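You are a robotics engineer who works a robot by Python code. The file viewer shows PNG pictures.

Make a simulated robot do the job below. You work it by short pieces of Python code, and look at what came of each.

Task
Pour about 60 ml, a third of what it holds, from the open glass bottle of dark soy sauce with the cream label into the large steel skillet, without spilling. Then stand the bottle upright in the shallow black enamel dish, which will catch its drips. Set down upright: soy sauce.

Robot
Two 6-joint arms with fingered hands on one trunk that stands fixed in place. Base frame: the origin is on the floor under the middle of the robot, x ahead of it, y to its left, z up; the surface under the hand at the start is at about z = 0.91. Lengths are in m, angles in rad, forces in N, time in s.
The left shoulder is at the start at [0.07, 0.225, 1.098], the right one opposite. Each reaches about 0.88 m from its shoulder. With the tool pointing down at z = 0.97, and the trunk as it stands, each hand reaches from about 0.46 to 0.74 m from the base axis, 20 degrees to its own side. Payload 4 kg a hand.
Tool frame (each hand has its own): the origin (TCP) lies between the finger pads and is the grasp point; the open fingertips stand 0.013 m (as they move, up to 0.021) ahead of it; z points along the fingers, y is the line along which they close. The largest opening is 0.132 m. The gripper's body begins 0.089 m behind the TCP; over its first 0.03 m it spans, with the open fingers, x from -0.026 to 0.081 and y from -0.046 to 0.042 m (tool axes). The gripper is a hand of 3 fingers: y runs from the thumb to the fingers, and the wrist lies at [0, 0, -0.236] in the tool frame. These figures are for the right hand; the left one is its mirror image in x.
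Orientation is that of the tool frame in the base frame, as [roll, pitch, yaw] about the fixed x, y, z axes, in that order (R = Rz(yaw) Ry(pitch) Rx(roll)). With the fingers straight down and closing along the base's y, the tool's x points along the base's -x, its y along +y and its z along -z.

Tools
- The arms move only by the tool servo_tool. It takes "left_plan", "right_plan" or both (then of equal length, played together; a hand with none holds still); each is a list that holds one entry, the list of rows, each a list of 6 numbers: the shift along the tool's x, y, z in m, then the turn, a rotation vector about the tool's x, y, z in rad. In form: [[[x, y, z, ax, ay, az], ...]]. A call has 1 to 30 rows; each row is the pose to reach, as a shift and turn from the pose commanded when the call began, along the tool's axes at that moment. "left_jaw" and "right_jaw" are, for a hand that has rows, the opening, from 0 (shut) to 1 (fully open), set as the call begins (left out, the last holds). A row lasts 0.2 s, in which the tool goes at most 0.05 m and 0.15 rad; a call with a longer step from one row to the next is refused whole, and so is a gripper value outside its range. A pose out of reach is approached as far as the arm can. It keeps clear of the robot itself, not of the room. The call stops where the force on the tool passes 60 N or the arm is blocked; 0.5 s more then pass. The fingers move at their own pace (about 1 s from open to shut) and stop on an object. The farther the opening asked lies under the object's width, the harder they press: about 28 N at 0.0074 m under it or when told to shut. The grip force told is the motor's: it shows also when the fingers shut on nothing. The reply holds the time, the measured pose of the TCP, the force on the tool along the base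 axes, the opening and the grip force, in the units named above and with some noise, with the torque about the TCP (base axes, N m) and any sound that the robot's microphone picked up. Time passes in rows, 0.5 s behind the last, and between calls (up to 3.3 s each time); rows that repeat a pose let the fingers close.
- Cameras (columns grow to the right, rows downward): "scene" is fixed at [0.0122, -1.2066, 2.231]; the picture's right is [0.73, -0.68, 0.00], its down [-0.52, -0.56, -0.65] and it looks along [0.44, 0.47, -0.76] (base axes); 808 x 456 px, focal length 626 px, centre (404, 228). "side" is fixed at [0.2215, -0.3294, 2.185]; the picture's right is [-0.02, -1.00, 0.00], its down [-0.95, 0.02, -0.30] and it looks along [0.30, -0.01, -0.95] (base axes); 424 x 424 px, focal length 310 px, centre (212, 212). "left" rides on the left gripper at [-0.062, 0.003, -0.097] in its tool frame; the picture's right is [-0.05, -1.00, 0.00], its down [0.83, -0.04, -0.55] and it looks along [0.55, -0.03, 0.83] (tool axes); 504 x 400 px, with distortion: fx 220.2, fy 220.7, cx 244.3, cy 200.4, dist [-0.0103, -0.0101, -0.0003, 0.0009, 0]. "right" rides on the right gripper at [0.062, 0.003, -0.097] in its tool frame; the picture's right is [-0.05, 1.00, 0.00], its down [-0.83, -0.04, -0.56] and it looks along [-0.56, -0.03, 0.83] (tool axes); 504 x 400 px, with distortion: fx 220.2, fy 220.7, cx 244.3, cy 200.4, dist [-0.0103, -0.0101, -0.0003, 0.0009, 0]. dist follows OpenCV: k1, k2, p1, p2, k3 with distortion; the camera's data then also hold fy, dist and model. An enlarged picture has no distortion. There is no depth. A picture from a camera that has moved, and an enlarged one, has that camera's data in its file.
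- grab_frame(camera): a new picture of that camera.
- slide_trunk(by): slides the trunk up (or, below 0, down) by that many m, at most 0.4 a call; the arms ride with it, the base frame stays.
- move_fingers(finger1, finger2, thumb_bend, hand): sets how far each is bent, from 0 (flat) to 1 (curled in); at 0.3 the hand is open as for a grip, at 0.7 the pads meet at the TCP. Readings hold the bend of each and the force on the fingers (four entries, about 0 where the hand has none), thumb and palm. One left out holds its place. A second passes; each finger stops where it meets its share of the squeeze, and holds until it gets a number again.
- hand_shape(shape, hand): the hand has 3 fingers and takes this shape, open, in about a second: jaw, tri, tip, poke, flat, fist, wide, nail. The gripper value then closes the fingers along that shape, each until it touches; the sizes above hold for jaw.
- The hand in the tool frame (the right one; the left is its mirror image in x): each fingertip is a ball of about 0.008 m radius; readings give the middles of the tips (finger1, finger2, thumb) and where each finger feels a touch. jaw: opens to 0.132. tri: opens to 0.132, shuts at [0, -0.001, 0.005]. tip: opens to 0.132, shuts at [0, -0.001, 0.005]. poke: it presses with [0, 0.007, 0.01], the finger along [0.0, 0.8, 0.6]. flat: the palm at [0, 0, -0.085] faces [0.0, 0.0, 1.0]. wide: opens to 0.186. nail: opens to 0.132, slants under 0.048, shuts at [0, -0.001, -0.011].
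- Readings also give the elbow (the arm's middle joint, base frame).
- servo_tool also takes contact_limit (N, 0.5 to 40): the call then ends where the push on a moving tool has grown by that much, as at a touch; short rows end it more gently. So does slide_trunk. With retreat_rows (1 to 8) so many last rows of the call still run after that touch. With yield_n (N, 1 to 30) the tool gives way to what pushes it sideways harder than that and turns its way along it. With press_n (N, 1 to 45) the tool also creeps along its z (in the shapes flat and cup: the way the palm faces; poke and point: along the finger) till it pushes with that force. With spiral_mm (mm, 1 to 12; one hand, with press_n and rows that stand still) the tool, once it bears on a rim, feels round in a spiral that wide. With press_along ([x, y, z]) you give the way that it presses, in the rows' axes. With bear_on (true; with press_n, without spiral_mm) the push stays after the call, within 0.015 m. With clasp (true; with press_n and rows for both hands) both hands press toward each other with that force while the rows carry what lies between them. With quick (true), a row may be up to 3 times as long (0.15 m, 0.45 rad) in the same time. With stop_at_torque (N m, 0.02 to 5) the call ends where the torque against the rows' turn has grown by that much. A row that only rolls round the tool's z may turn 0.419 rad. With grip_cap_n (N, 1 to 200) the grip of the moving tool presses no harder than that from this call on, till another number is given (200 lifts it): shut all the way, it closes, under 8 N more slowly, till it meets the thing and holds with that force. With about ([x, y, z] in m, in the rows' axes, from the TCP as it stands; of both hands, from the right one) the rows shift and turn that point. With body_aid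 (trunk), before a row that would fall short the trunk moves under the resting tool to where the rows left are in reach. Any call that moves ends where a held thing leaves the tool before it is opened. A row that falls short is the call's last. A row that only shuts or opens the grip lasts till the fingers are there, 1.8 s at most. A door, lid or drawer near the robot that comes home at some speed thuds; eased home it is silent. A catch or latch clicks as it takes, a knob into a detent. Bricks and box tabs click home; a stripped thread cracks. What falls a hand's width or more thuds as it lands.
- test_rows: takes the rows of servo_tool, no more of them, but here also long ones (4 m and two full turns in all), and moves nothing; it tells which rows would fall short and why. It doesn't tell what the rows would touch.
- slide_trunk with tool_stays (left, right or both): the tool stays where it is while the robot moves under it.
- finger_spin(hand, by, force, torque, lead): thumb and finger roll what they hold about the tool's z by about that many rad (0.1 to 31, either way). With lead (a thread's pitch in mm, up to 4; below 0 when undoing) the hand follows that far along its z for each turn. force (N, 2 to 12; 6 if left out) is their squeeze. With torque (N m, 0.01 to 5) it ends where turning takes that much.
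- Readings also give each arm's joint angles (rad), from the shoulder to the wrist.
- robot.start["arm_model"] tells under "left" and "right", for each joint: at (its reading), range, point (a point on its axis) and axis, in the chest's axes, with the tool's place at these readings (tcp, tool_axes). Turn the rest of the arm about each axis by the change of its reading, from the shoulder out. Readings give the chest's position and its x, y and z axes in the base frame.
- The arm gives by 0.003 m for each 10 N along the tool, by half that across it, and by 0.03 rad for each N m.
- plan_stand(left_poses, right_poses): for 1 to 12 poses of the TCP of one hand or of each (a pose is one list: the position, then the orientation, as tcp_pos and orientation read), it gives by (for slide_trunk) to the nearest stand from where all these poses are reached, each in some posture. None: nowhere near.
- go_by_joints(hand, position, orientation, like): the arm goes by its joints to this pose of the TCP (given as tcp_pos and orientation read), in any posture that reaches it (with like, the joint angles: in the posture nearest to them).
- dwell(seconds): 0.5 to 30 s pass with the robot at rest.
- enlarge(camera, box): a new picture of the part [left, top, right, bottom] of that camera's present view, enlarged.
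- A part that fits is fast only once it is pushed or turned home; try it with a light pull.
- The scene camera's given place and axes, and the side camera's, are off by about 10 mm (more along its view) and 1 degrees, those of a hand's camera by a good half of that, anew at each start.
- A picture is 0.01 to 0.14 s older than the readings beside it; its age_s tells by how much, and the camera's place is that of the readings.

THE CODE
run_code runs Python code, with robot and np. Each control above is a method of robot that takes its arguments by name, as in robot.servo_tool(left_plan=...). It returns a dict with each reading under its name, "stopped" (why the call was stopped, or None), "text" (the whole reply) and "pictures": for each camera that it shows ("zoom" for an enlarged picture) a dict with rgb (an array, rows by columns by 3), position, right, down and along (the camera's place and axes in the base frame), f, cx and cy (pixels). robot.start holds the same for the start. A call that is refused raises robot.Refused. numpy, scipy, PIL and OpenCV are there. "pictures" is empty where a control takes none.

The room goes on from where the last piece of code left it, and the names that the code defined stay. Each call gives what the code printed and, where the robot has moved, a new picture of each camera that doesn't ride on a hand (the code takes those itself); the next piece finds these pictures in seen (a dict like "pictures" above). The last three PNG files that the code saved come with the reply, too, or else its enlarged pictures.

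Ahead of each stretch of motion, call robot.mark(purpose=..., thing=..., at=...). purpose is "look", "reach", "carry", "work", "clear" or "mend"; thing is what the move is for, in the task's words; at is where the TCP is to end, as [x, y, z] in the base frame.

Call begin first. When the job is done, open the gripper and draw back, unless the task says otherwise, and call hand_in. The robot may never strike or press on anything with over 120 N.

Request:
begin()

```text
The code runs in /workdir/runs/start0.
time_s: 0.0
left_tcp_pos: [0.5469, 0.2261, 1.1692]
left_orientation: [3.142, -0.001, 3.141]
left_ft_force: [-0.4, 0.4, 0.4]
left_moment: [-0.01, -0.03, 0.02]
left_grip_width: 0.1319
left_finger_force: 0.1
left_shape: jaw
left_bend: [0.3, 0.3, 0.3]
left_finger forces: [0.0, 0.0, 0.1, 0.0, 0.0, 0.1]
left_fingertips: [[-0.012, 0.0746, 0.0043], [0.0112, 0.0737, 0.0045], [0.0004, -0.0757, 0.0045]]
left_joint angles: [2.813, 0.0, 0.0, 1.265, 0.0, -1.531, 1.571]
left_elbow: [0.2019, 0.2233, 1.3933]
right_tcp_pos: [0.4305, -0.4554, 1.2761]
right_orientation: [-3.14, -0.053, -3.14]
right_ft_force: [0.3, -0.6, 0.7]
right_moment: [0.01, 0.02, -0.01]
right_grip_width: 0.1319
right_finger_force: 0.0
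right_shape: jaw
right_bend: [0.3, 0.3, 0.3]
right_finger forces: [0.1, 0.0, 0.0, 0.0, 0.1, 0.1]
right_fingertips: [[0.0117, 0.0742, 0.0052], [-0.0125, 0.0736, 0.0047], [-0.0001, -0.0753, 0.004]]
right_joint angles: [3.0, 0.457, 0.0, 0.998, -0.499, -1.974, -1.838]
right_elbow: [0.1376, -0.3642, 1.3798]
trunk travel left (down, up): [-0.631, 0.209]
chest position: [0.0209, -0.0004, 1.0966]
chest axes: [[0.9998, -0.0003, -0.0191], [0.0003, 1.0, 0.0], [0.0191, 0.0, 0.9998]]
at 0 s; pictures: scene, side
```

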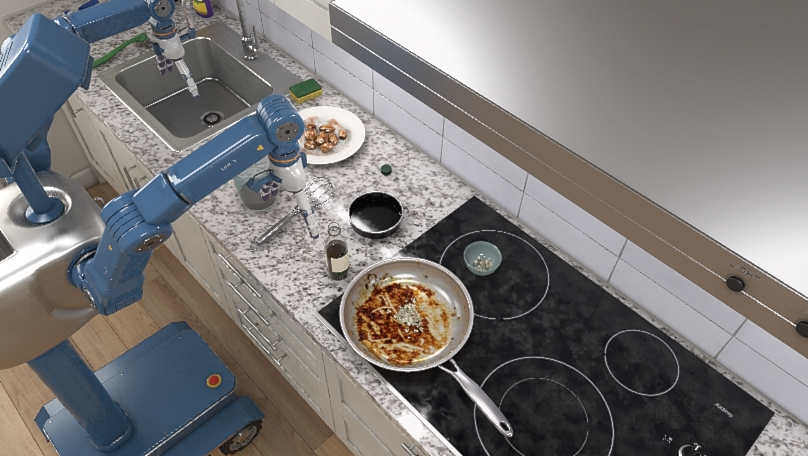

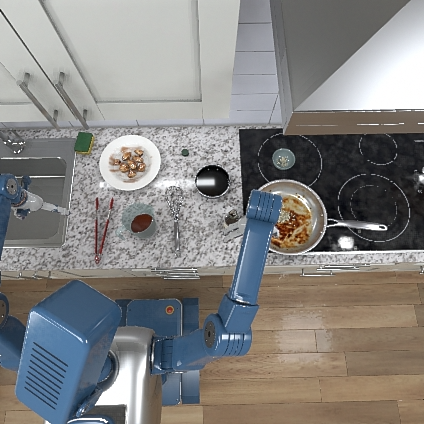

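```python
from PIL import Image
import json
print(robot.start.keys())
print(robot.start['arm_model'])
def save(p,name,scale=1):
    im=Image.fromarray(p['rgb'])
    if scale!=1: im=im.resize((int(im.width*scale),int(im.height*scale)),Image.LANCZOS)
    im.save(name)
def info(p): return {k:v for k,v in p.items() if k!='rgb'}
z1=robot.enlarge(camera='scene',box=[300,180,420,300])['pictures']['zoom']; print(info(z1), z1['rgb'].shape)
save(z1,'z1.png')
z2=robot.enlarge(camera='side',box=[170,140,340,280])['pictures']['zoom']; print(info(z2), z2['rgb'].shape)
save(z2,'z2.png')
r=robot.grab_frame(camera='right'); h0=r['pictures']['right']; print(info(h0))
save(h0,'h0.png',2)
```

```text
dict_keys(['stopped', 'text', 'time_s', 'left_tcp_pos', 'left_orientation', 'left_ft_force', 'left_moment', 'left_grip_width', 'left_finger_force', 'left_shape', 'left_bend', 'left_finger forces', 'left_fingertips', 'left_joint angles', 'left_elbow', 'right_tcp_pos', 'right_orientation', 'right_ft_force', 'right_moment', 'right_grip_width', 'right_finger_force', 'right_shape', 'right_bend', 'right_finger forces', 'right_fingertips', 'right_joint angles', 'right_elbow', 'trunk travel left (down, up)', 'chest position', 'chest axes', 'pictures', 'arm_model'])
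{'left': {'at': [2.8133, 0.00035, 0.0, 1.26536, -0.00035, -1.5303, 1.57097], 'range': [[-1.15192, 2.96706], [-0.40143, 2.56563], [0.0, 0.0], [0.03491, 2.51327], [-2.86234, 2.86234], [-2.00713, 2.00713], [-3.00197, 3.00197]], 'point': [[0.049, 0.155, 0.0014], [0.049, 0.225, 0.0014], [0.0785, 0.225, 0.0935], [0.1758, 0.2251, 0.2995], [0.2774, 0.2252, 0.3291], [0.4933, 0.2252, 0.3283], [0.4953, 0.2252, 0.2734]], 'axis': [[0.0, -1.0, 0.0], [-0.9526, 0.0, 0.3043], [0.0, 0.0, 0.0], [-0.0001, 1.0, -0.0003], [-1.0, -0.0001, 0.0037], [0.0001, -1.0, 0.0], [-0.0367, 0.0, 0.9993]], 'slides': [False, False, False, False, False, False, False], 'tcp': [0.502, 0.2252, 0.0921], 'tool_axes': [[-0.9993, -0.0003, -0.0367], [-0.0003, 1.0, 0.0], [0.0367, 0.0, -0.9993]]}, 'right': {'at': [3.00092, 0.4564, 0.0, 0.99833, -0.49882, -1.97379, -1.83836], 'range': [[-1.15192, 2.96706], [-0.40143, 2.56563], [0.0, 0.0], [0.03491, 2.51327], [-2.86234, 2.86234], [-2.00713, 2.00713], [-3.00197, 3.00197]], 'point': [[0.049, -0.155, 0.0014], [0.049, -0.225, 0.0014], [0.0596, -0.2676, 0.0876], [0.1139, -0.3671, 0.2851], [0.1913, -0.4025, 0.3483], [0.3841, -0.4541, 0.4305], [0.3833, -0.4542, 0.3755]], 'axis': [[0.0, -1.0, 0.0], [0.9926, 0.0, -0.1212], [0.0, 0.0, 0.0], [0.0534, 0.8976, 0.4375], [0.8933, -0.2388, 0.3808], [-0.2604, -0.9655, 0.0055], [-0.0133, -0.0021, -0.9999]], 'slides': [False, False, False, False, False, False, False], 'tcp': [0.3809, -0.4545, 0.1942], 'tool_axes': [[-0.9999, -0.0041, 0.0134], [-0.0041, 1.0, -0.002], [-0.0133, -0.0021, -0.9999]]}}
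{'position': array([ 0.0122, -1.2066,  2.231 ]), 'right': array([ 0.7349, -0.6781,  0.    ]), 'down': array([-0.5179, -0.5613, -0.6456]), 'along': array([ 0.4378,  0.4744, -0.7637]), 'f': 2380.4, 'cx': 571.2, 'cy': 182.4, 'age_s': 0.06} (456, 808, 3)
{'position': array([ 0.2215, -0.3294,  2.185 ]), 'right': array([-0.0223, -0.9998,  0.    ]), 'down': array([-0.9543,  0.0213, -0.298 ]), 'along': array([ 0.298 , -0.0066, -0.9546]), 'f': 774.3, 'cx': 104.8, 'cy': 217.0, 'age_s': 0.113} (424, 424, 3)
{'position': array([ 0.374 , -0.4516,  1.3754]), 'right': array([ 0.0499,  0.9987, -0.0042]), 'down': array([ 0.8582, -0.0407,  0.5117]), 'along': array([ 0.511 , -0.0291, -0.8591]), 'f': 220.2, 'cx': 244.3, 'cy': 200.4, 'fy': 220.7, 'dist': array([-0.0103, -0.0101, -0.0003,  0.0009,  0.    ]), 'model': 'radial', 'age_s': 0.027}
at 0 s; pictures: z1.png, z2.png, h0.png
```

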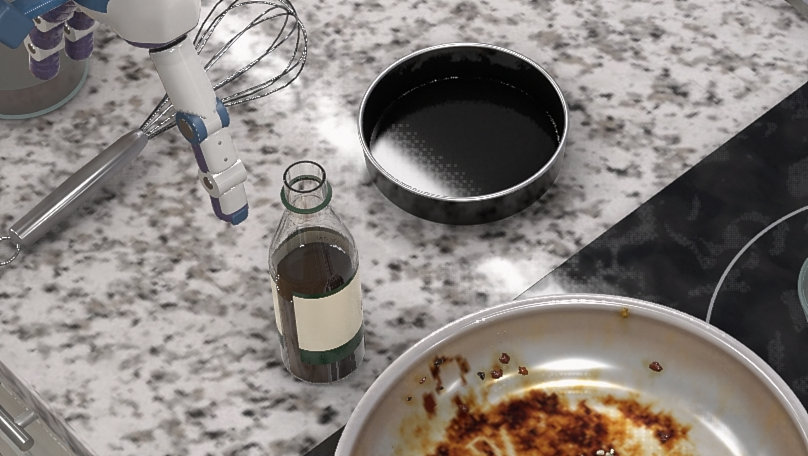

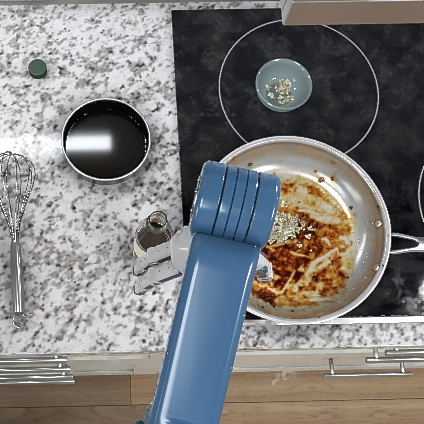

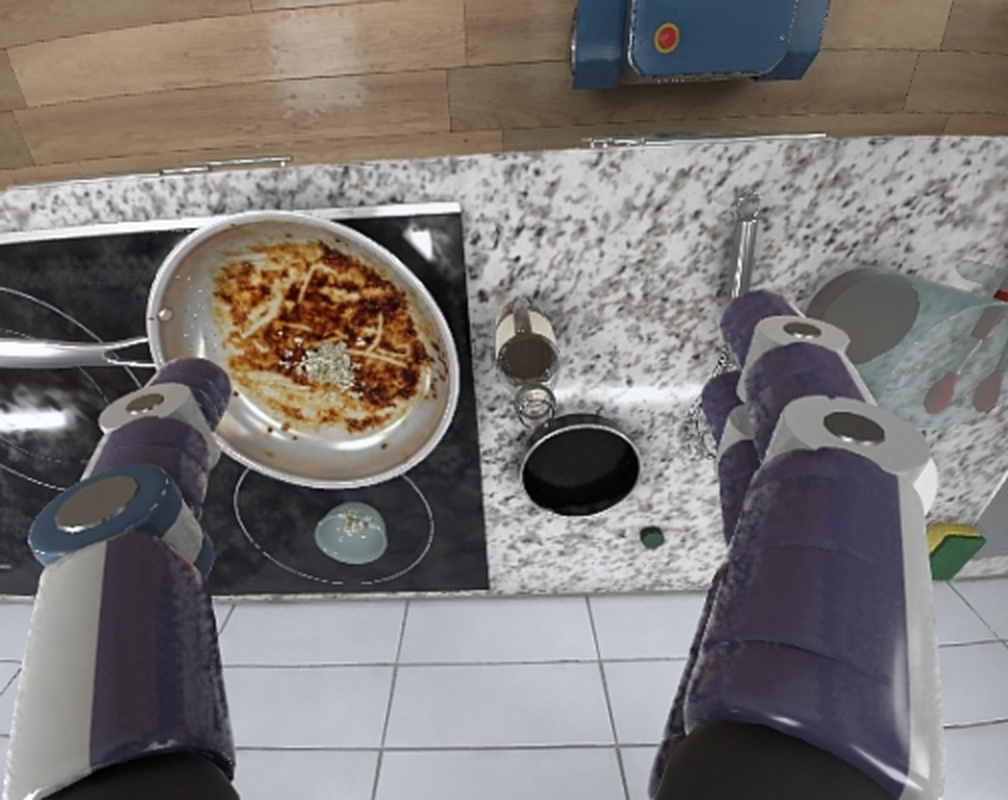

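```python
import pickle
def zoom(cam,box,name=None,scale=1):
    z=robot.enlarge(camera=cam,box=box)['pictures']['zoom']
    if name: save(z,name,scale)
    return z
zs=zoom('scene',[270,215,404,291],'zs.png',2)
zd=zoom('side',[205,195,265,255],'zd.png',2)
zh=zoom('right',[220,135,320,225],'zh.png',2)
for z in (zs,zd,zh): print(info(z),z['rgb'].shape)
```

```text
{'position': array([ 0.0122, -1.2066,  2.231 ]), 'right': array([ 0.7349, -0.6781,  0.    ]), 'down': array([-0.5179, -0.5613, -0.6456]), 'along': array([ 0.4378,  0.4744, -0.7637]), 'f': 3758.5, 'cx': 806.0, 'cy': 78.0, 'age_s': 0.06} (456, 808, 3)
{'position': array([ 0.2215, -0.3294,  2.185 ]), 'right': array([-0.0223, -0.9998,  0.    ]), 'down': array([-0.9543,  0.0213, -0.298 ]), 'along': array([ 0.298 , -0.0066, -0.9546]), 'f': 2193.9, 'cx': 49.5, 'cy': 120.1, 'age_s': 0.113} (424, 424, 3)
{'position': array([ 0.374 , -0.4516,  1.3754]), 'right': array([ 0.0499,  0.9987, -0.0042]), 'down': array([ 0.8582, -0.0407,  0.5117]), 'along': array([ 0.511 , -0.0291, -0.8591]), 'f': 968.6, 'cx': 139.0, 'cy': 287.4, 'age_s': 0.027} (396, 504, 3)
at 0 s; pictures: zs.png, zd.png, zh.png
```

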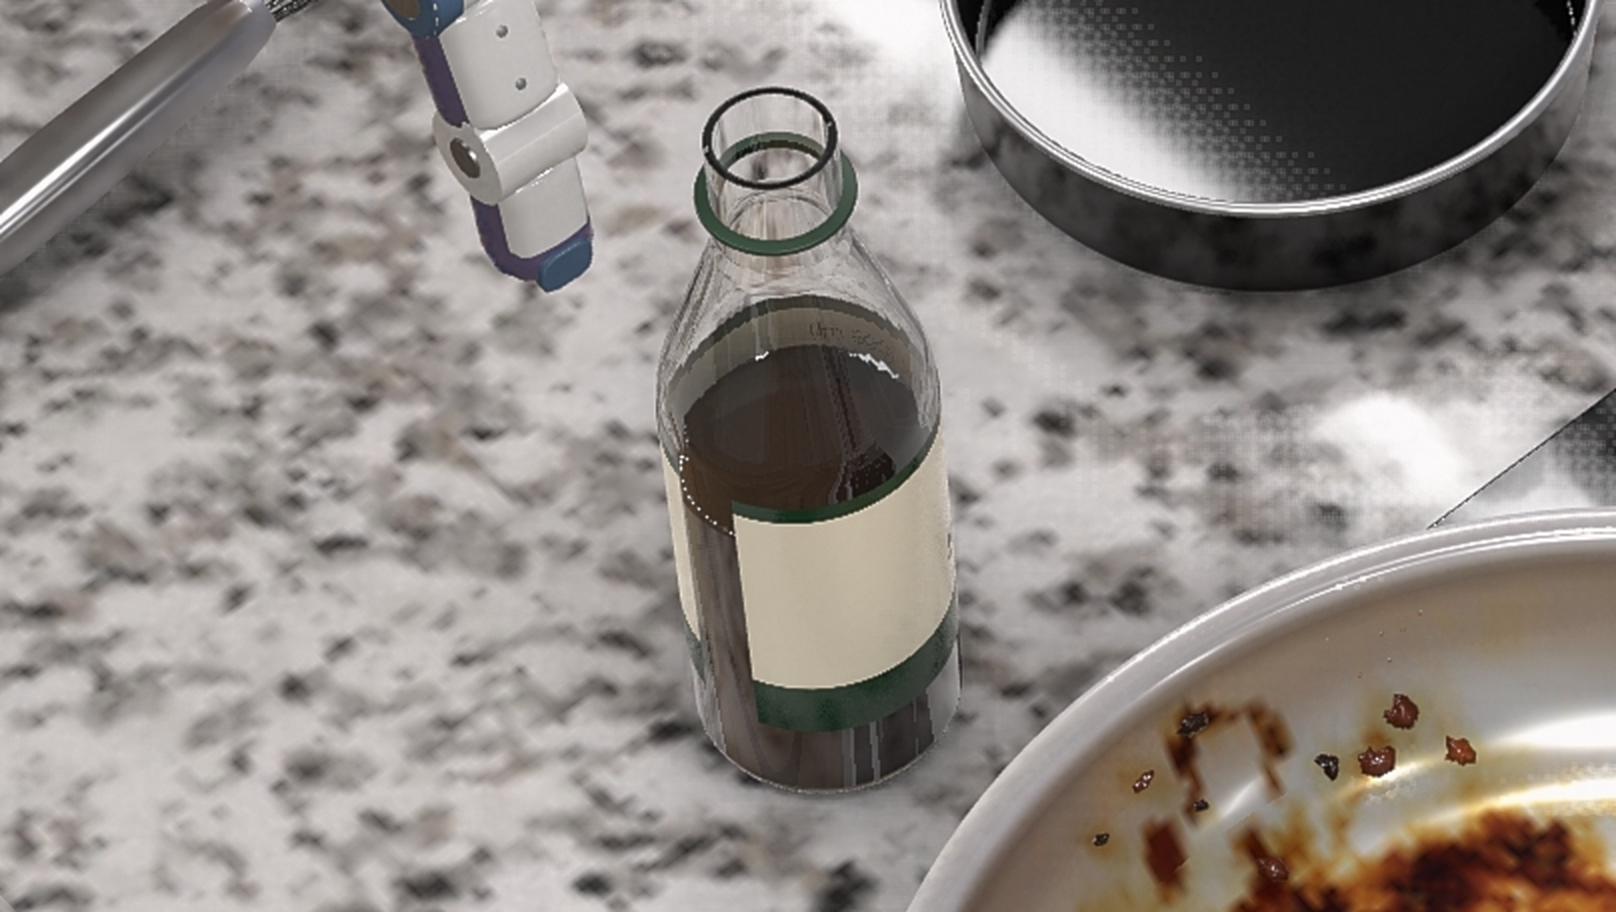

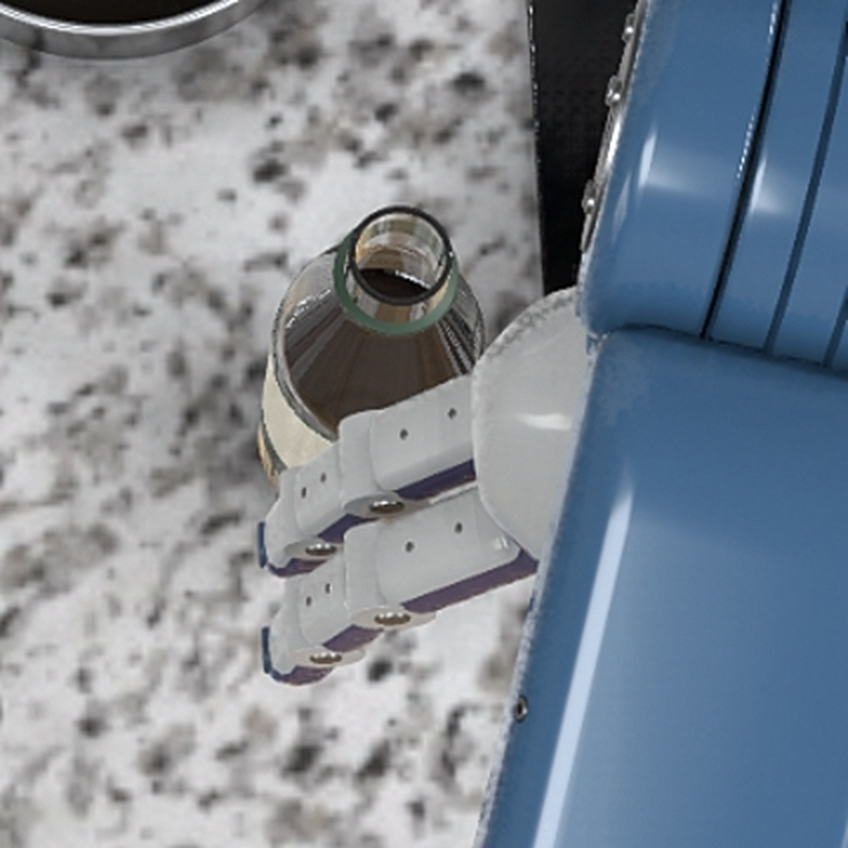

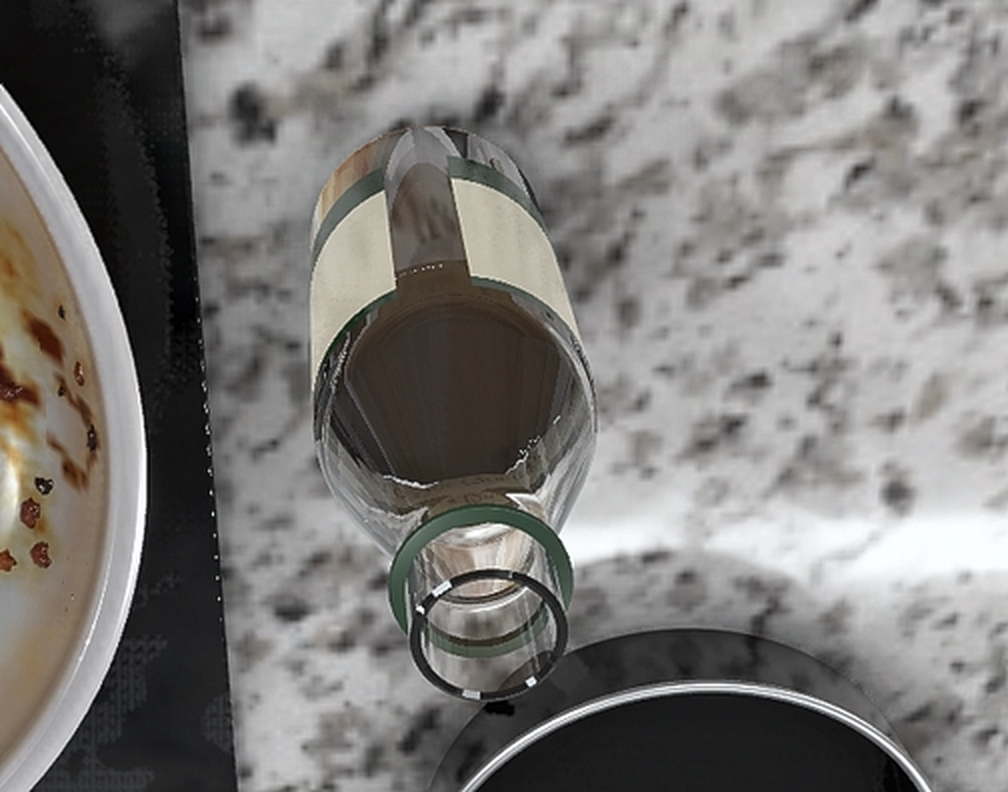

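```python
import cv2
from scipy.spatial.transform import Rotation as Rot
from scipy.optimize import least_squares
def ray(p,u,v):
    fy=p.get('fy',p['f'])
    x=(u-p['cx'])/p['f']; y=(v-p['cy'])/fy
    if 'dist' in p and p['dist'] is not None:
        K=np.array([[p['f'],0,p['cx']],[0,fy,p['cy']],[0,0,1]])
        x,y=cv2.undistortPoints(np.array([[[u,v]]],float),K,np.array(p['dist']))[0,0]
    d=x*np.array(p['right'])+y*np.array(p['down'])+np.array(p['along'])
    return np.array(p['position']),d/np.linalg.norm(d)
def onz(p,u,v,z):
    o,d=ray(p,u,v); return o+d*(z-o[2])/d[2]
def proj(p,X):
    X=np.atleast_2d(X)-p['position']
    c=np.stack([X@p['right'],X@p['down'],X@p['along']],1)
    x=c[:,0]/c[:,2]; y=c[:,1]/c[:,2]
    if 'dist' in p and p['dist'] is not None:
        k1,k2,p1,p2,k3=p['dist']; r2=x*x+y*y; f=1+k1*r2+k2*r2**2+k3*r2**3
        x,y=x*f+2*p1*x*y+p2*(r2+2*x*x), y*f+p1*(r2+2*y*y)+2*p2*x*y
    return np.stack([p['cx']+p['f']*x,p['cy']+p.get('fy',p['f'])*y],1)
def tri(rays):
    A=np.zeros((3,3));b=np.zeros(3)
    for o,d in rays:
        M=np.eye(3)-np.outer(d,d);A+=M;b+=M@o
    X=np.linalg.solve(A,b)
    return X,[np.linalg.norm(np.cross(X-o,d)) for o,d in rays]
rs=[ray(zs,770/2,138/2),ray(zd,401/2,255/2),ray(zh,489/2,634/2)]
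print(tri(rs)); print(tri(rs[:2]));print(tri(rs[1:]));print(tri(rs[::2]))
S0=robot.start['pictures']['scene']; D0=robot.start['pictures']['side']
zs2=zoom('scene',[320,150,520,263],'zs2.png',2)
zd2=zoom('side',[175,130,275,230],'zd2.png',2)
zh2=zoom('right',[150,190,350,310],'zh2.png',2)
```

```text
(array([ 0.53286135, -0.41803619,  1.13483773]), [np.float64(0.009057810803945588), np.float64(0.01205748623698694), np.float64(0.011542564238494639)])
(array([ 0.53591004, -0.41062844,  1.13175608]), [np.float64(0.00856458990914721), np.float64(0.008564589909147134)])
(array([ 0.56362909, -0.42038224,  1.07684314]), [np.float64(0.004070405910146284), np.float64(0.004070405910146292)])
(array([ 0.51312551, -0.43144607,  1.15979462]), [np.float64(0.00041954250085664047), np.float64(0.00041954250085689113)])
at 0 s; pictures: zs2.png, zd2.png, zh2.png
```

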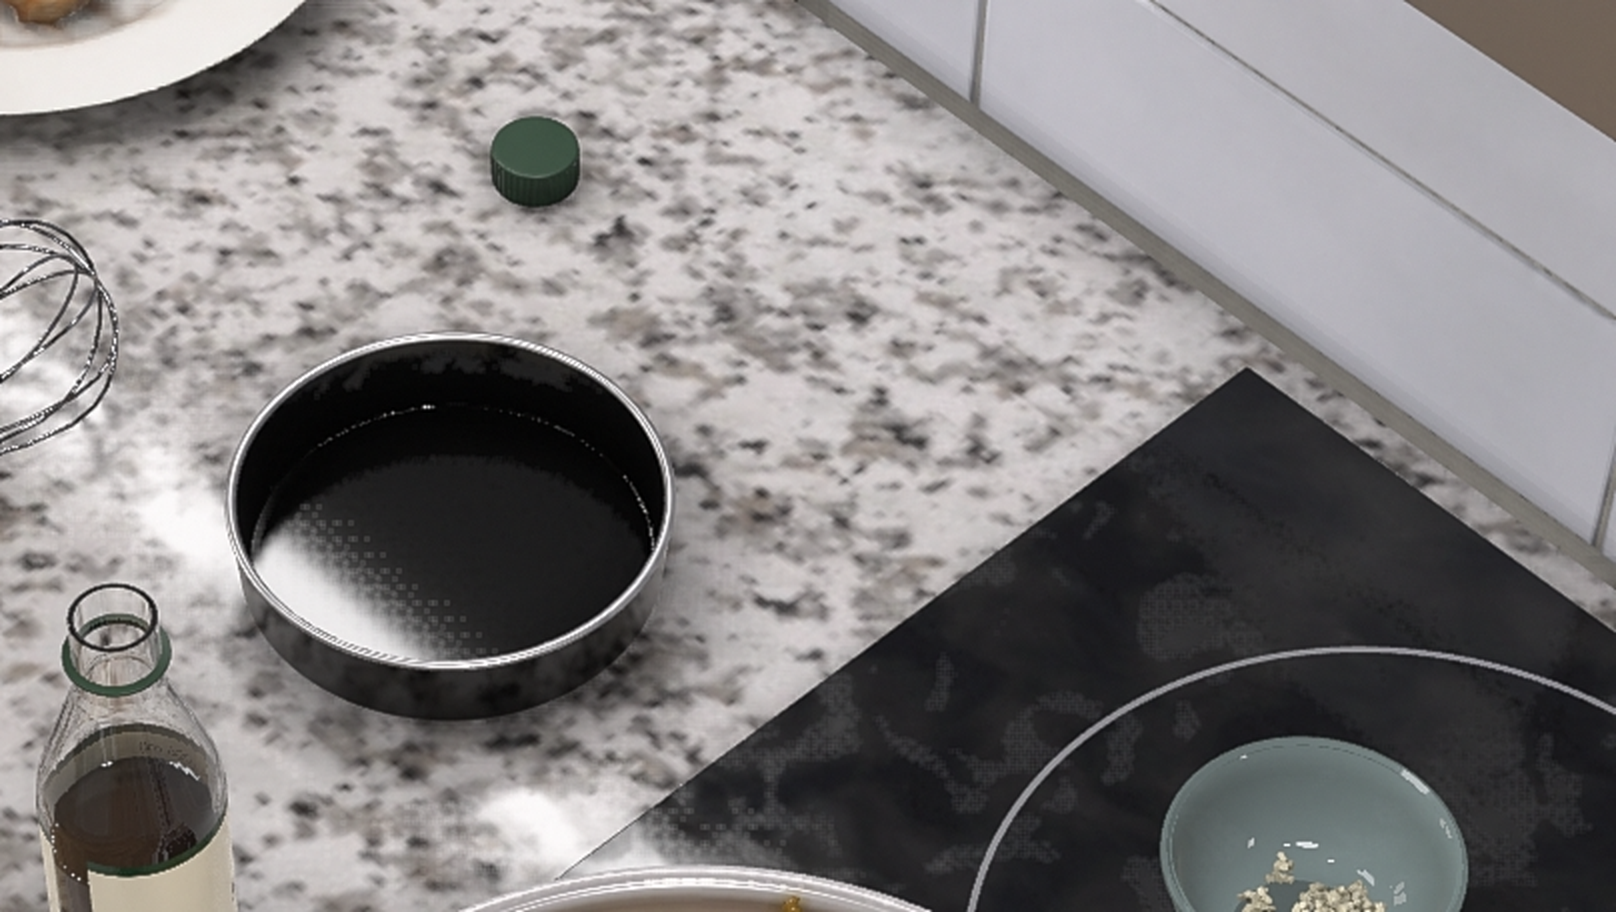

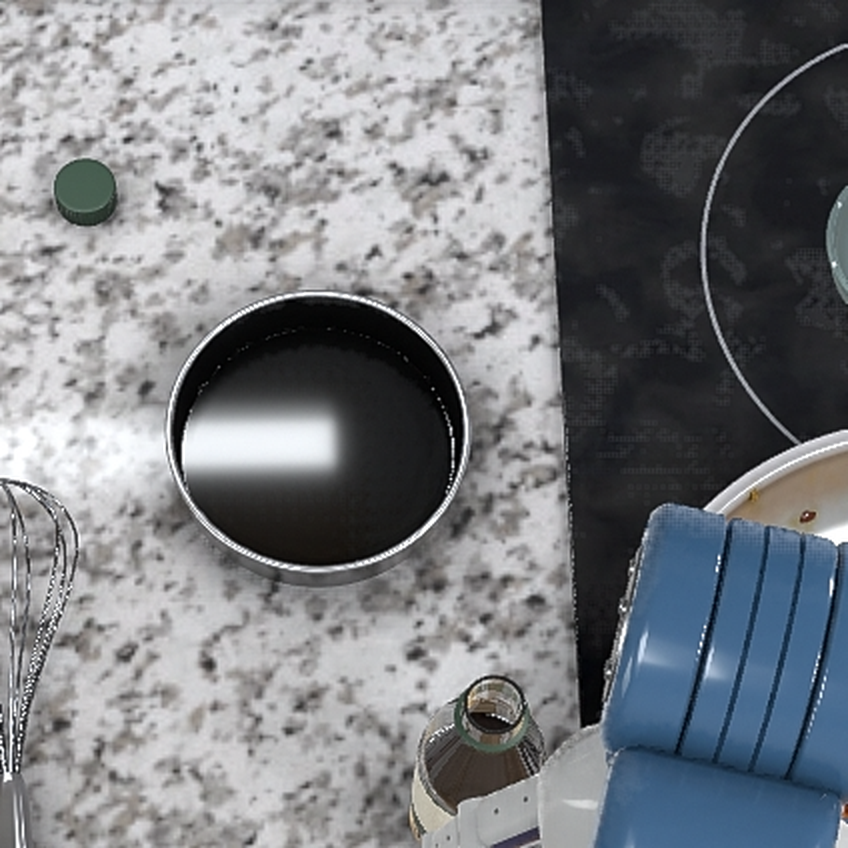

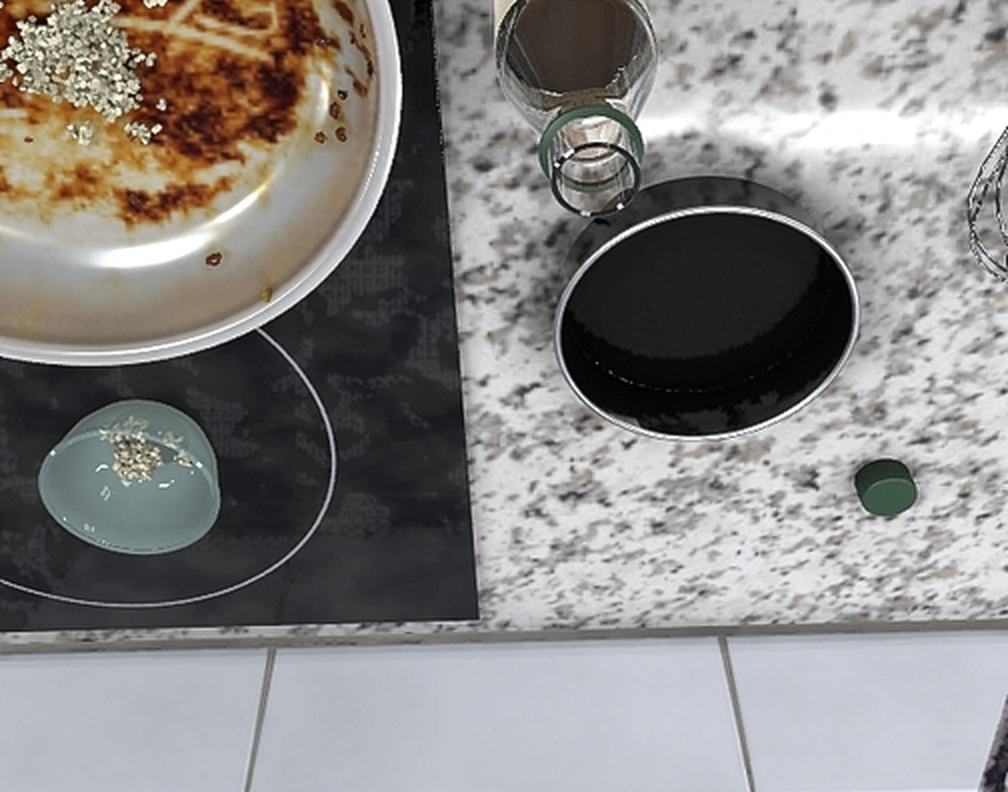

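```python
def plane_view(p,x0,x1,y0,y1,res,z=0.91):
    # image: columns = -y, rows = -x
    ys=np.arange(y1,y0,-res); xs=np.arange(x1,x0,-res)
    Y,X=np.meshgrid(ys,xs)
    P=np.stack([X.ravel(),Y.ravel(),np.full(X.size,z)],1)
    uv=proj(p,P).astype(np.float32)
    return cv2.remap(p['rgb'],uv[:,0].reshape(X.shape),uv[:,1].reshape(X.shape),cv2.INTER_CUBIC)
# high-res tiles
tiles={}
tiles['scene']=[zoom('scene',b) for b in ([150,140,420,292],[280,100,550,252],[200,230,470,382],[60,0,330,152],[380,180,650,332])]
tiles['side']=[zoom('side',b) for b in ([160,120,310,270],[60,120,210,270],[0,120,150,270],[274,120,424,270])]
tiles['right']=[zoom('right',b) for b in ([220,60,420,219],[200,160,400,319],[60,60,260,219],[60,160,260,319])]
L0=robot.grab_frame(camera='left')['pictures']['left']
save(L0,'l0.png',2)
a=plane_view(tiles['scene'][0],0.35,1.05,-0.6,0.0,0.001)
b=plane_view(tiles['side'][0],0.35,1.05,-0.6,0.0,0.001)
c=plane_view(tiles['right'][0],0.35,1.05,-0.6,0.0,0.001)
Image.fromarray(np.hstack([a,b,c])).save('pv.png')
```

```text
at 0 s; pictures: l0.png, pv.png
```

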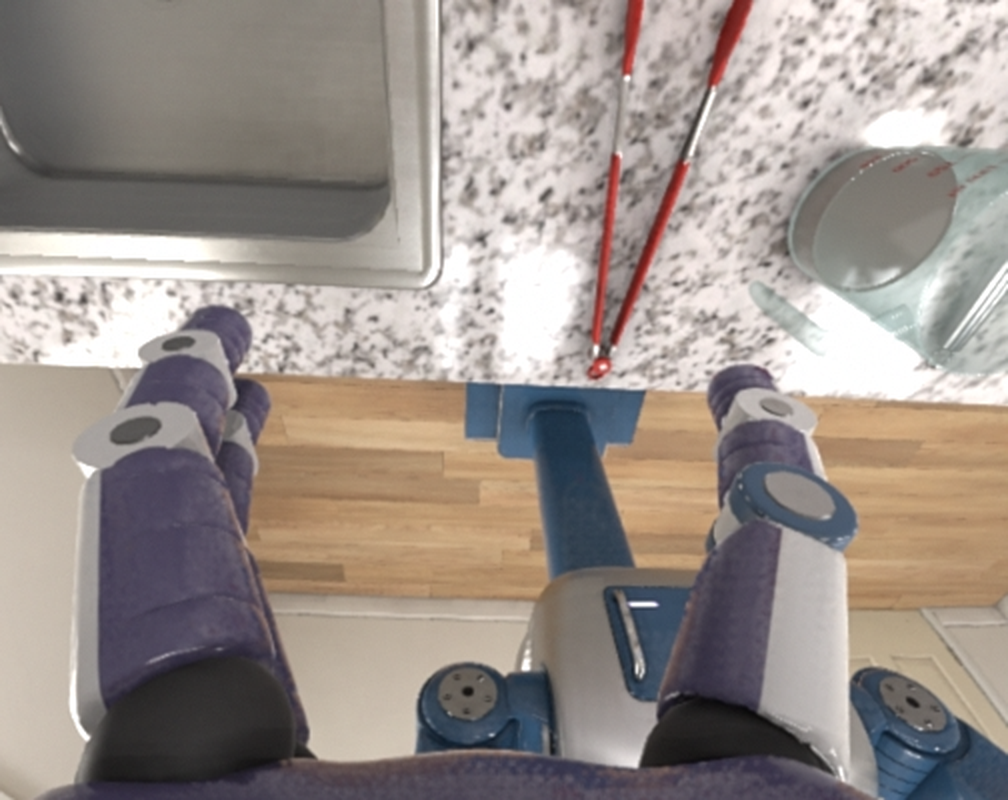

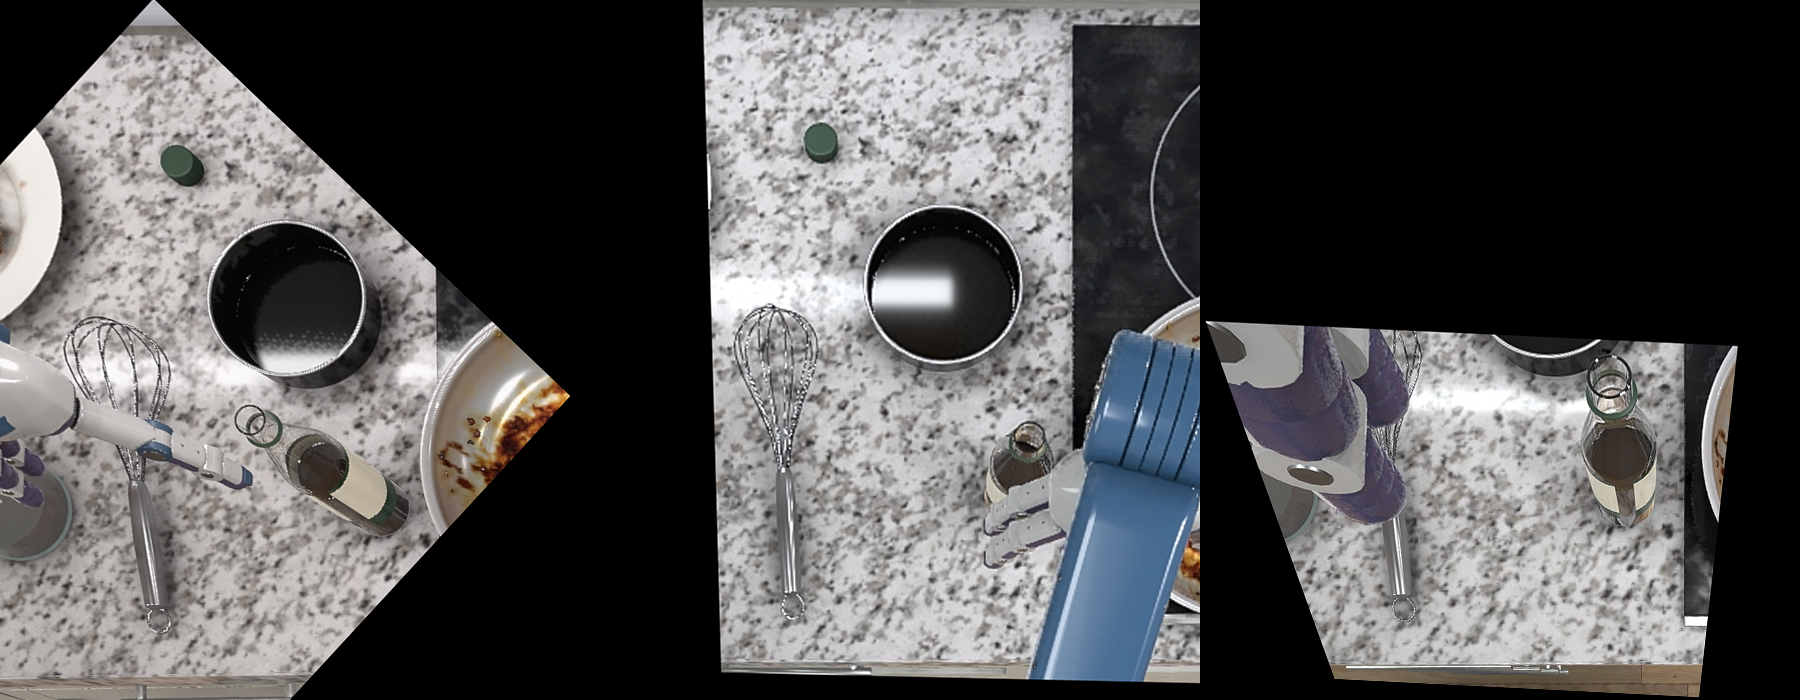

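```python
tiles['left']=[zoom('left',b) for b in ([200,0,450,198],)]
tiles['side'].append(zoom('side',[20,170,170,320]))
def norm_xy(p,X):
    X=np.atleast_2d(X)-p['position']
    c=np.stack([X@p['right'],X@p['down'],X@p['along']],1)
    return c[:,:2]/c[:,2:]
X0,X1,Y0,Y1,RES=0.36,1.05,-0.7,0.35,0.001
def mosaic(tl):
    out=None
    for t in tl:
        v=plane_view(t,X0,X1,Y0,Y1,RES)
        m=cv2.erode((v.sum(2)>0).astype(np.uint8),np.ones((5,5)))
        if out is None: out=np.zeros_like(v); M=np.zeros(m.shape,bool)
        w=(m>0)&~M; out[w]=v[w]; M|=m>0
    return out,M
mos={k:mosaic(v) for k,v in tiles.items()}
def g(im):
    a=cv2.cvtColor(im,cv2.COLOR_RGB2GRAY).astype(np.float32)
    return cv2.GaussianBlur(a,(0,0),1.2)-cv2.GaussianBlur(a,(0,0),8)
def match(A,B,hs=20,sr=55,step=20,thr=0.72):
    ga,gb=g(A[0]),g(B[0]);H,W=ga.shape;out=[]
    for r in range(hs,H-hs,step):
        for c in range(hs,W-hs,step):
            if not A[1][r-hs:r+hs,c-hs:c+hs].all(): continue
            t=ga[r-hs:r+hs,c-hs:c+hs]
            rgb=A[0][r-hs:r+hs,c-hs:c+hs]
            if rgb.mean()<110 or t.std()<8: continue
            r0,c0=max(0,r-hs-sr),max(0,c-hs-sr)
            s=gb[r0:r+hs+sr,c0:c+hs+sr]
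            m=cv2.matchTemplate(s,t,cv2.TM_CCOEFF_NORMED)
            _,mx,_,(j,i)=cv2.minMaxLoc(m)
            if mx<thr or i in(0,m.shape[0]-1) or j in (0,m.shape[1]-1): continue
            di=0.5*(m[i-1,j]-m[i+1,j])/(m[i-1,j]-2*m[i,j]+m[i+1,j]); dj=0.5*(m[i,j-1]-m[i,j+1])/(m[i,j-1]-2*m[i,j]+m[i,j+1])
            out.append((r,c,r0+i+di+hs,c0+j+dj+hs))
    out=np.array(out)
    if len(out)<8: return np.zeros((0,4))
    Hh,inl=cv2.findHomography(out[:,:2],out[:,2:],cv2.RANSAC,1.0)
    return out[inl.ravel()>0]
def toP(rc): return np.stack([X1-(rc[:,0]-.5)*RES,Y1-(rc[:,1]-.5)*RES,np.full(len(rc),0.91)],1)
pairs=[]
for a,b in [('scene','side'),('right','side'),('right','scene'),('left','side'),('left','scene')]:
    m=match(mos[a],mos[b]); print(a,b,len(m), (m[:,2:]-m[:,:2]).mean(0) if len(m) else '')
    if len(m): pairs.append((a,b,norm_xy(tiles[a][0],toP(m[:,:2])),norm_xy(tiles[b][0],toP(m[:,2:]))))
# fingertips pictures
zt1=zoom('scene',[250,170,340,245],'zt1.png',1)
zt2=zoom('scene',[150,40,230,110],'zt2.png',1)
zt3=zoom('side',[5,175,80,240],'zt3.png',2)
```

```text
scene side 374 [-20.13754482  31.60020779]
right side 313 [ -7.78478161 -14.15045186]
right scene 304 [ 11.54601727 -46.39737601]
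left side 93 [ -3.42681491 -10.18310715]
left scene 23 [ 17.64236052 -35.79171239]
at 0 s; pictures: zt1.png, zt2.png, zt3.png
```

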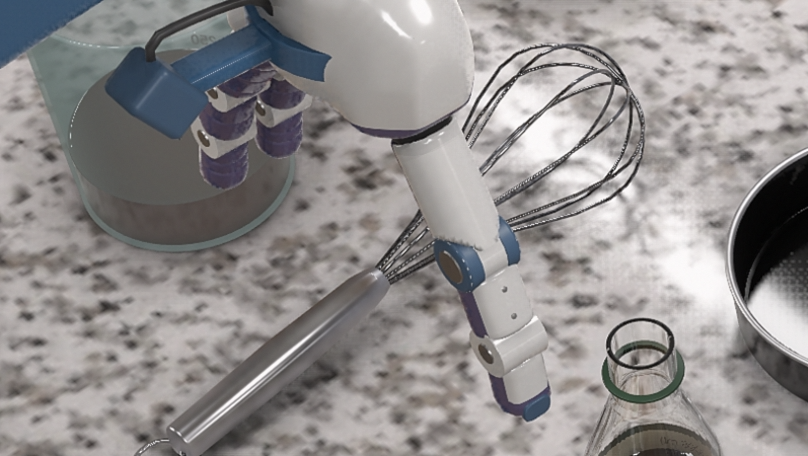

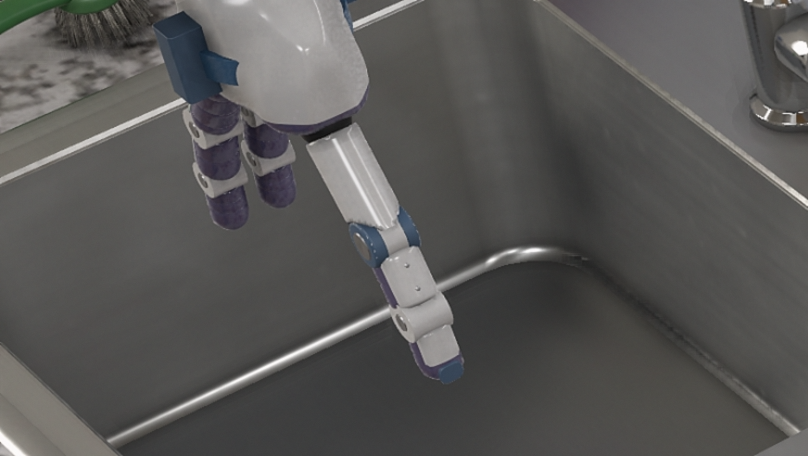

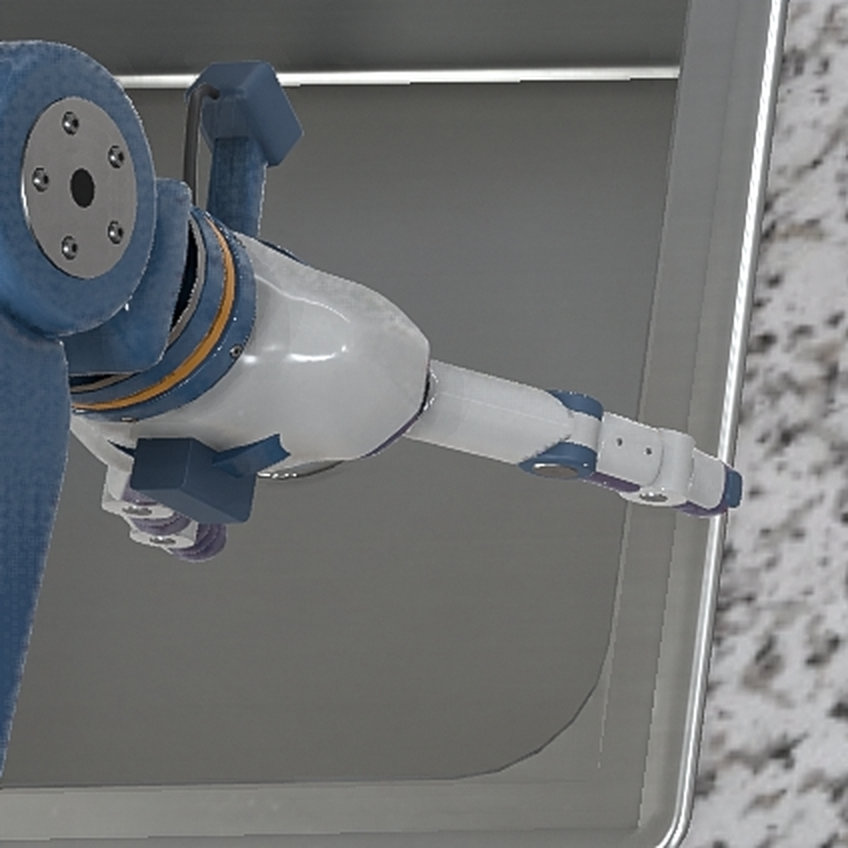

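```python
st=robot.start
def pose(r,h): return np.array(r[h+'_tcp_pos']),Rot.from_euler('xyz',r[h+'_orientation']).as_matrix()
def tips(r,h):
    p,R=pose(r,h); return p+np.array(r[h+'_fingertips'])@R.T
tr,tl=tips(st,'right'),tips(st,'left')
def nuv(p,u,v): return np.array([(u-p['cx'])/p['f'],(v-p['cy'])/p['f']])
known=[('scene',nuv(zt1,224,166),tr[0]),('scene',nuv(zt1,279,137),tr[1]),('scene',nuv(zt1,519,394),tr[2]),
('scene',nuv(zt2,229,210),tl[1]),('scene',nuv(zt2,277,190),tl[0]),('scene',nuv(zt2,439,359),tl[2]),
('side',nuv(zt3,354,244.5),tl[2]),('side',nuv(zt3,100.5,267.5),tl[1]),('side',nuv(zd,148.5,273),tr[1]),('side',nuv(zd,149,327),tr[0])]
common=[{'scene':nuv(zs,385,69),'side':nuv(zd,200.5,127.5),'right':nuv(zh,244.5,317)},
{'scene':nuv(zs2,535/2,147/2),'side':nuv(zd2,85/2,185/2),'right':nuv(zh2,888/2,496/2)}]
names=['scene','side','right','left']
base={k:(np.array(tiles[k][0]['position']),np.stack([tiles[k][0]['right'],tiles[k][0]['down'],tiles[k][0]['along']],1)) for k in names}
def cams(x):
    return {k:(base[k][0]+base[k][1]@x[6*i:6*i+3],base[k][1]@Rot.from_rotvec(x[6*i+3:6*i+6]).as_matrix()) for i,k in enumerate(names)}
def hit(c,n,z):
    d=np.c_[n,np.ones(len(n))]@c[1].T
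    return c[0]+d*((z-c[0][2])/d[:,2:3])
def res(x,verbose=False):
    C=cams(x);z=x[24];out=[]
    for a,b,na,nb in pairs:
        e=(hit(C[a],na,z)-hit(C[b],nb,z))[:,:2]
        if verbose: print(a,b,e.std(0))
        out.append(e.ravel()/0.0012)
    for k,n,P in known:
        c=(P-C[k][0])@C[k][1]; e=c[:2]-n*c[2]
        if verbose: print(k,e)
        out.append(e/0.002)
    for j,cm in enumerate(common):
        P=x[25+3*j:28+3*j]
        for k,n in cm.items():
            c=(P-C[k][0])@C[k][1]; e=c[:2]-n*c[2]; out.append(e/0.0005)
            if verbose: print('c',k,e)
    for i,k in enumerate(names):
        s=1 if i<2 else 0.55
        out.append(x[6*i:6*i+3]/(np.array([.007,.007,.012])*s)); out.append(x[6*i+3:6*i+6]/(0.012*s))
    out.append([(z-0.91)/0.005])
    return np.concatenate(out)
x0=np.zeros(31);x0[24]=.91;x0[25:28]=[.54,-.41,1.1];x0[28:31]=[.88,-.22,.93]
sol=least_squares(res,x0,loss='soft_l1');res(sol.x,True)
np.set_printoptions(precision=4,suppress=True)
print(sol.x[:24].reshape(4,6),sol.x[24:])
print(np.sqrt(np.diag(np.linalg.inv(sol.jac.T@sol.jac)))[24:])
CORR={k:sol.x[6*i:6*i+6] for i,k in enumerate(names)}; ZC=sol.x[24]
def fix(p,k):
    q=dict(p);R=np.stack([p['right'],p['down'],p['along']],1)
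    q['position']=np.array(p['position'])+R@CORR[k][:3];R=R@Rot.from_rotvec(CORR[k][3:]).as_matrix()
    q['right'],q['down'],q['along']=R.T
    return q
```

```text
scene side [0.0001657 0.0001932]
right side [0.00017167 0.00019073]
right scene [0.00020982 0.00018022]
left side [0.00019315 0.00027491]
left scene [0.00017021 0.00044694]
scene [-0.00082437  0.00087   ]
scene [ 0.00032742 -0.00021994]
scene [-0.00053651 -0.00041017]
scene [0.00077467 0.00074631]
scene [ 0.00018419 -0.00056488]
scene [-0.00068693  0.00098989]
side [-0.00131151  0.0002076 ]
side [-0.0009777  -0.00071646]
side [ 0.0006235  -0.00163613]
side [ 0.00069753 -0.00089636]
c scene [-3.16988851e-04  2.05582657e-05]
c side [-0.00029191 -0.0003009 ]
c right [-7.03790139e-04 -5.06348605e-05]
c scene [-0.00019469  0.00026163]
c side [-2.77223651e-04 -3.99475577e-05]
c right [-0.00026662  0.00029561]
[[ 0.0041  0.0055 -0.0251 -0.0036  0.021   0.002 ]
 [-0.0003 -0.0051  0.0094 -0.0026  0.0052 -0.0041]
 [ 0.0065  0.0026 -0.0002 -0.0065  0.0001 -0.0033]
 [-0.0008 -0.0002 -0.0107 -0.0007 -0.0015  0.0001]] [ 0.9104  0.5576 -0.42    1.0987  0.9009 -0.2291  0.9259]
[0.002  0.0013 0.0014 0.002  0.0019 0.0016 0.0023]
at 0 s; pictures: none, as the robot has not moved
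```

```python
Zs,Zd,Zh=fix(zs,'scene'),fix(zd,'side'),fix(zh,'right')
Zs2,Zd2,Zh2=fix(zs2,'scene'),fix(zd2,'side'),fix(zh2,'right')
def fitcirc(obs,x0):
    def f(x):
        o=[]
        for p,pts,s in obs:
            for u,v in pts:
                P=onz(p,(u+.5)/s-.5,(v+.5)/s-.5,x[2]); o.append(np.hypot(P[0]-x[0],P[1]-x[1])-x[3])
        return o
    s=least_squares(f,x0);return s.x,np.abs(s.fun).max()
dish=fitcirc([(Zs2,[(226,503),(450,332),(676,500),(450,668)],2),(Zd2,[(165,430),(316,290),(470,432),(318,571)],2),(Zh2,[(555,330),(720,206),(860,305),(690,441)],2)],[.75,-.34,.95,.07]);print('dish rim',dish)
mouth=fitcirc([(Zs,[(702,139),(770,87),(838,136),(770,190)],2),(Zd,[(349,255),(401,205),(453,255),(401,305)],2),(Zh,[(410,636),(490,568),(569,630),(488,701)],2)],[.55,-.42,1.1,.012]);print('mouth',mouth)
# silhouette of bottle in scene zoom: distance between ray and axis
def sil(p,u,v,c,s=2):
    o,d=ray(p,(u+.5)/s-.5,(v+.5)/s-.5)
    t=((c[0]-o[0])*d[0]+(c[1]-o[1])*d[1])/(d[0]**2+d[1]**2); P=o+t*d
    return np.hypot(P[0]-c[0],P[1]-c[1]),P[2]-ZC
c=mouth[0]
for uv in [(657,400),(941,400),(667,520),(950,520),(688,680),(962,680),(680,310),(897,290),(709,240),(853,228),(704,160),(841,160)]:
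    print(uv,np.array(sil(Zs,*uv,c)))
for uv in [(312,400),(597,410),(310,300),(570,310),(313,210),(545,225)]:
    print(uv,np.array(sil(Zh,*uv,c)))
zp1=fix(zoom('scene',[290,245,530,381],'zp1.png',2),'scene')
zp2=fix(zoom('side',[235,165,345,275],'zp2.png',2),'side')
zp3=fix(zoom('right',[50,95,250,254],'zp3.png',2),'right')
```

```text
dish rim (array([ 0.7521, -0.3488,  0.9454,  0.0771]), np.float64(0.0006444578019953878))
mouth (array([ 0.5579, -0.4198,  1.0985,  0.0135]), np.float64(0.0006000507420089729))
(657, 400) [0.0288 0.1098]
(941, 400) [0.0295 0.0992]
(667, 520) [0.0301 0.0691]
(950, 520) [0.0292 0.0578]
(688, 680) [0.0302 0.0119]
(962, 680) [0.0288 0.0001]
(680, 310) [0.0218 0.1378]
(897, 290) [0.0225 0.1365]
(709, 240) [0.0142 0.1586]
(853, 228) [0.0148 0.1575]
(704, 160) [0.0133 0.1836]
(841, 160) [0.0138 0.1791]
(312, 400) [0.029  0.0954]
(597, 410) [0.0288 0.1211]
(310, 300) [0.0289 0.0418]
(570, 310) [0.0295 0.0725]
(313, 210) [ 0.0277 -0.0183]
(545, 225) [0.0297 0.0214]
at 0 s; pictures: zp1.png, zp2.png, zp3.png
```

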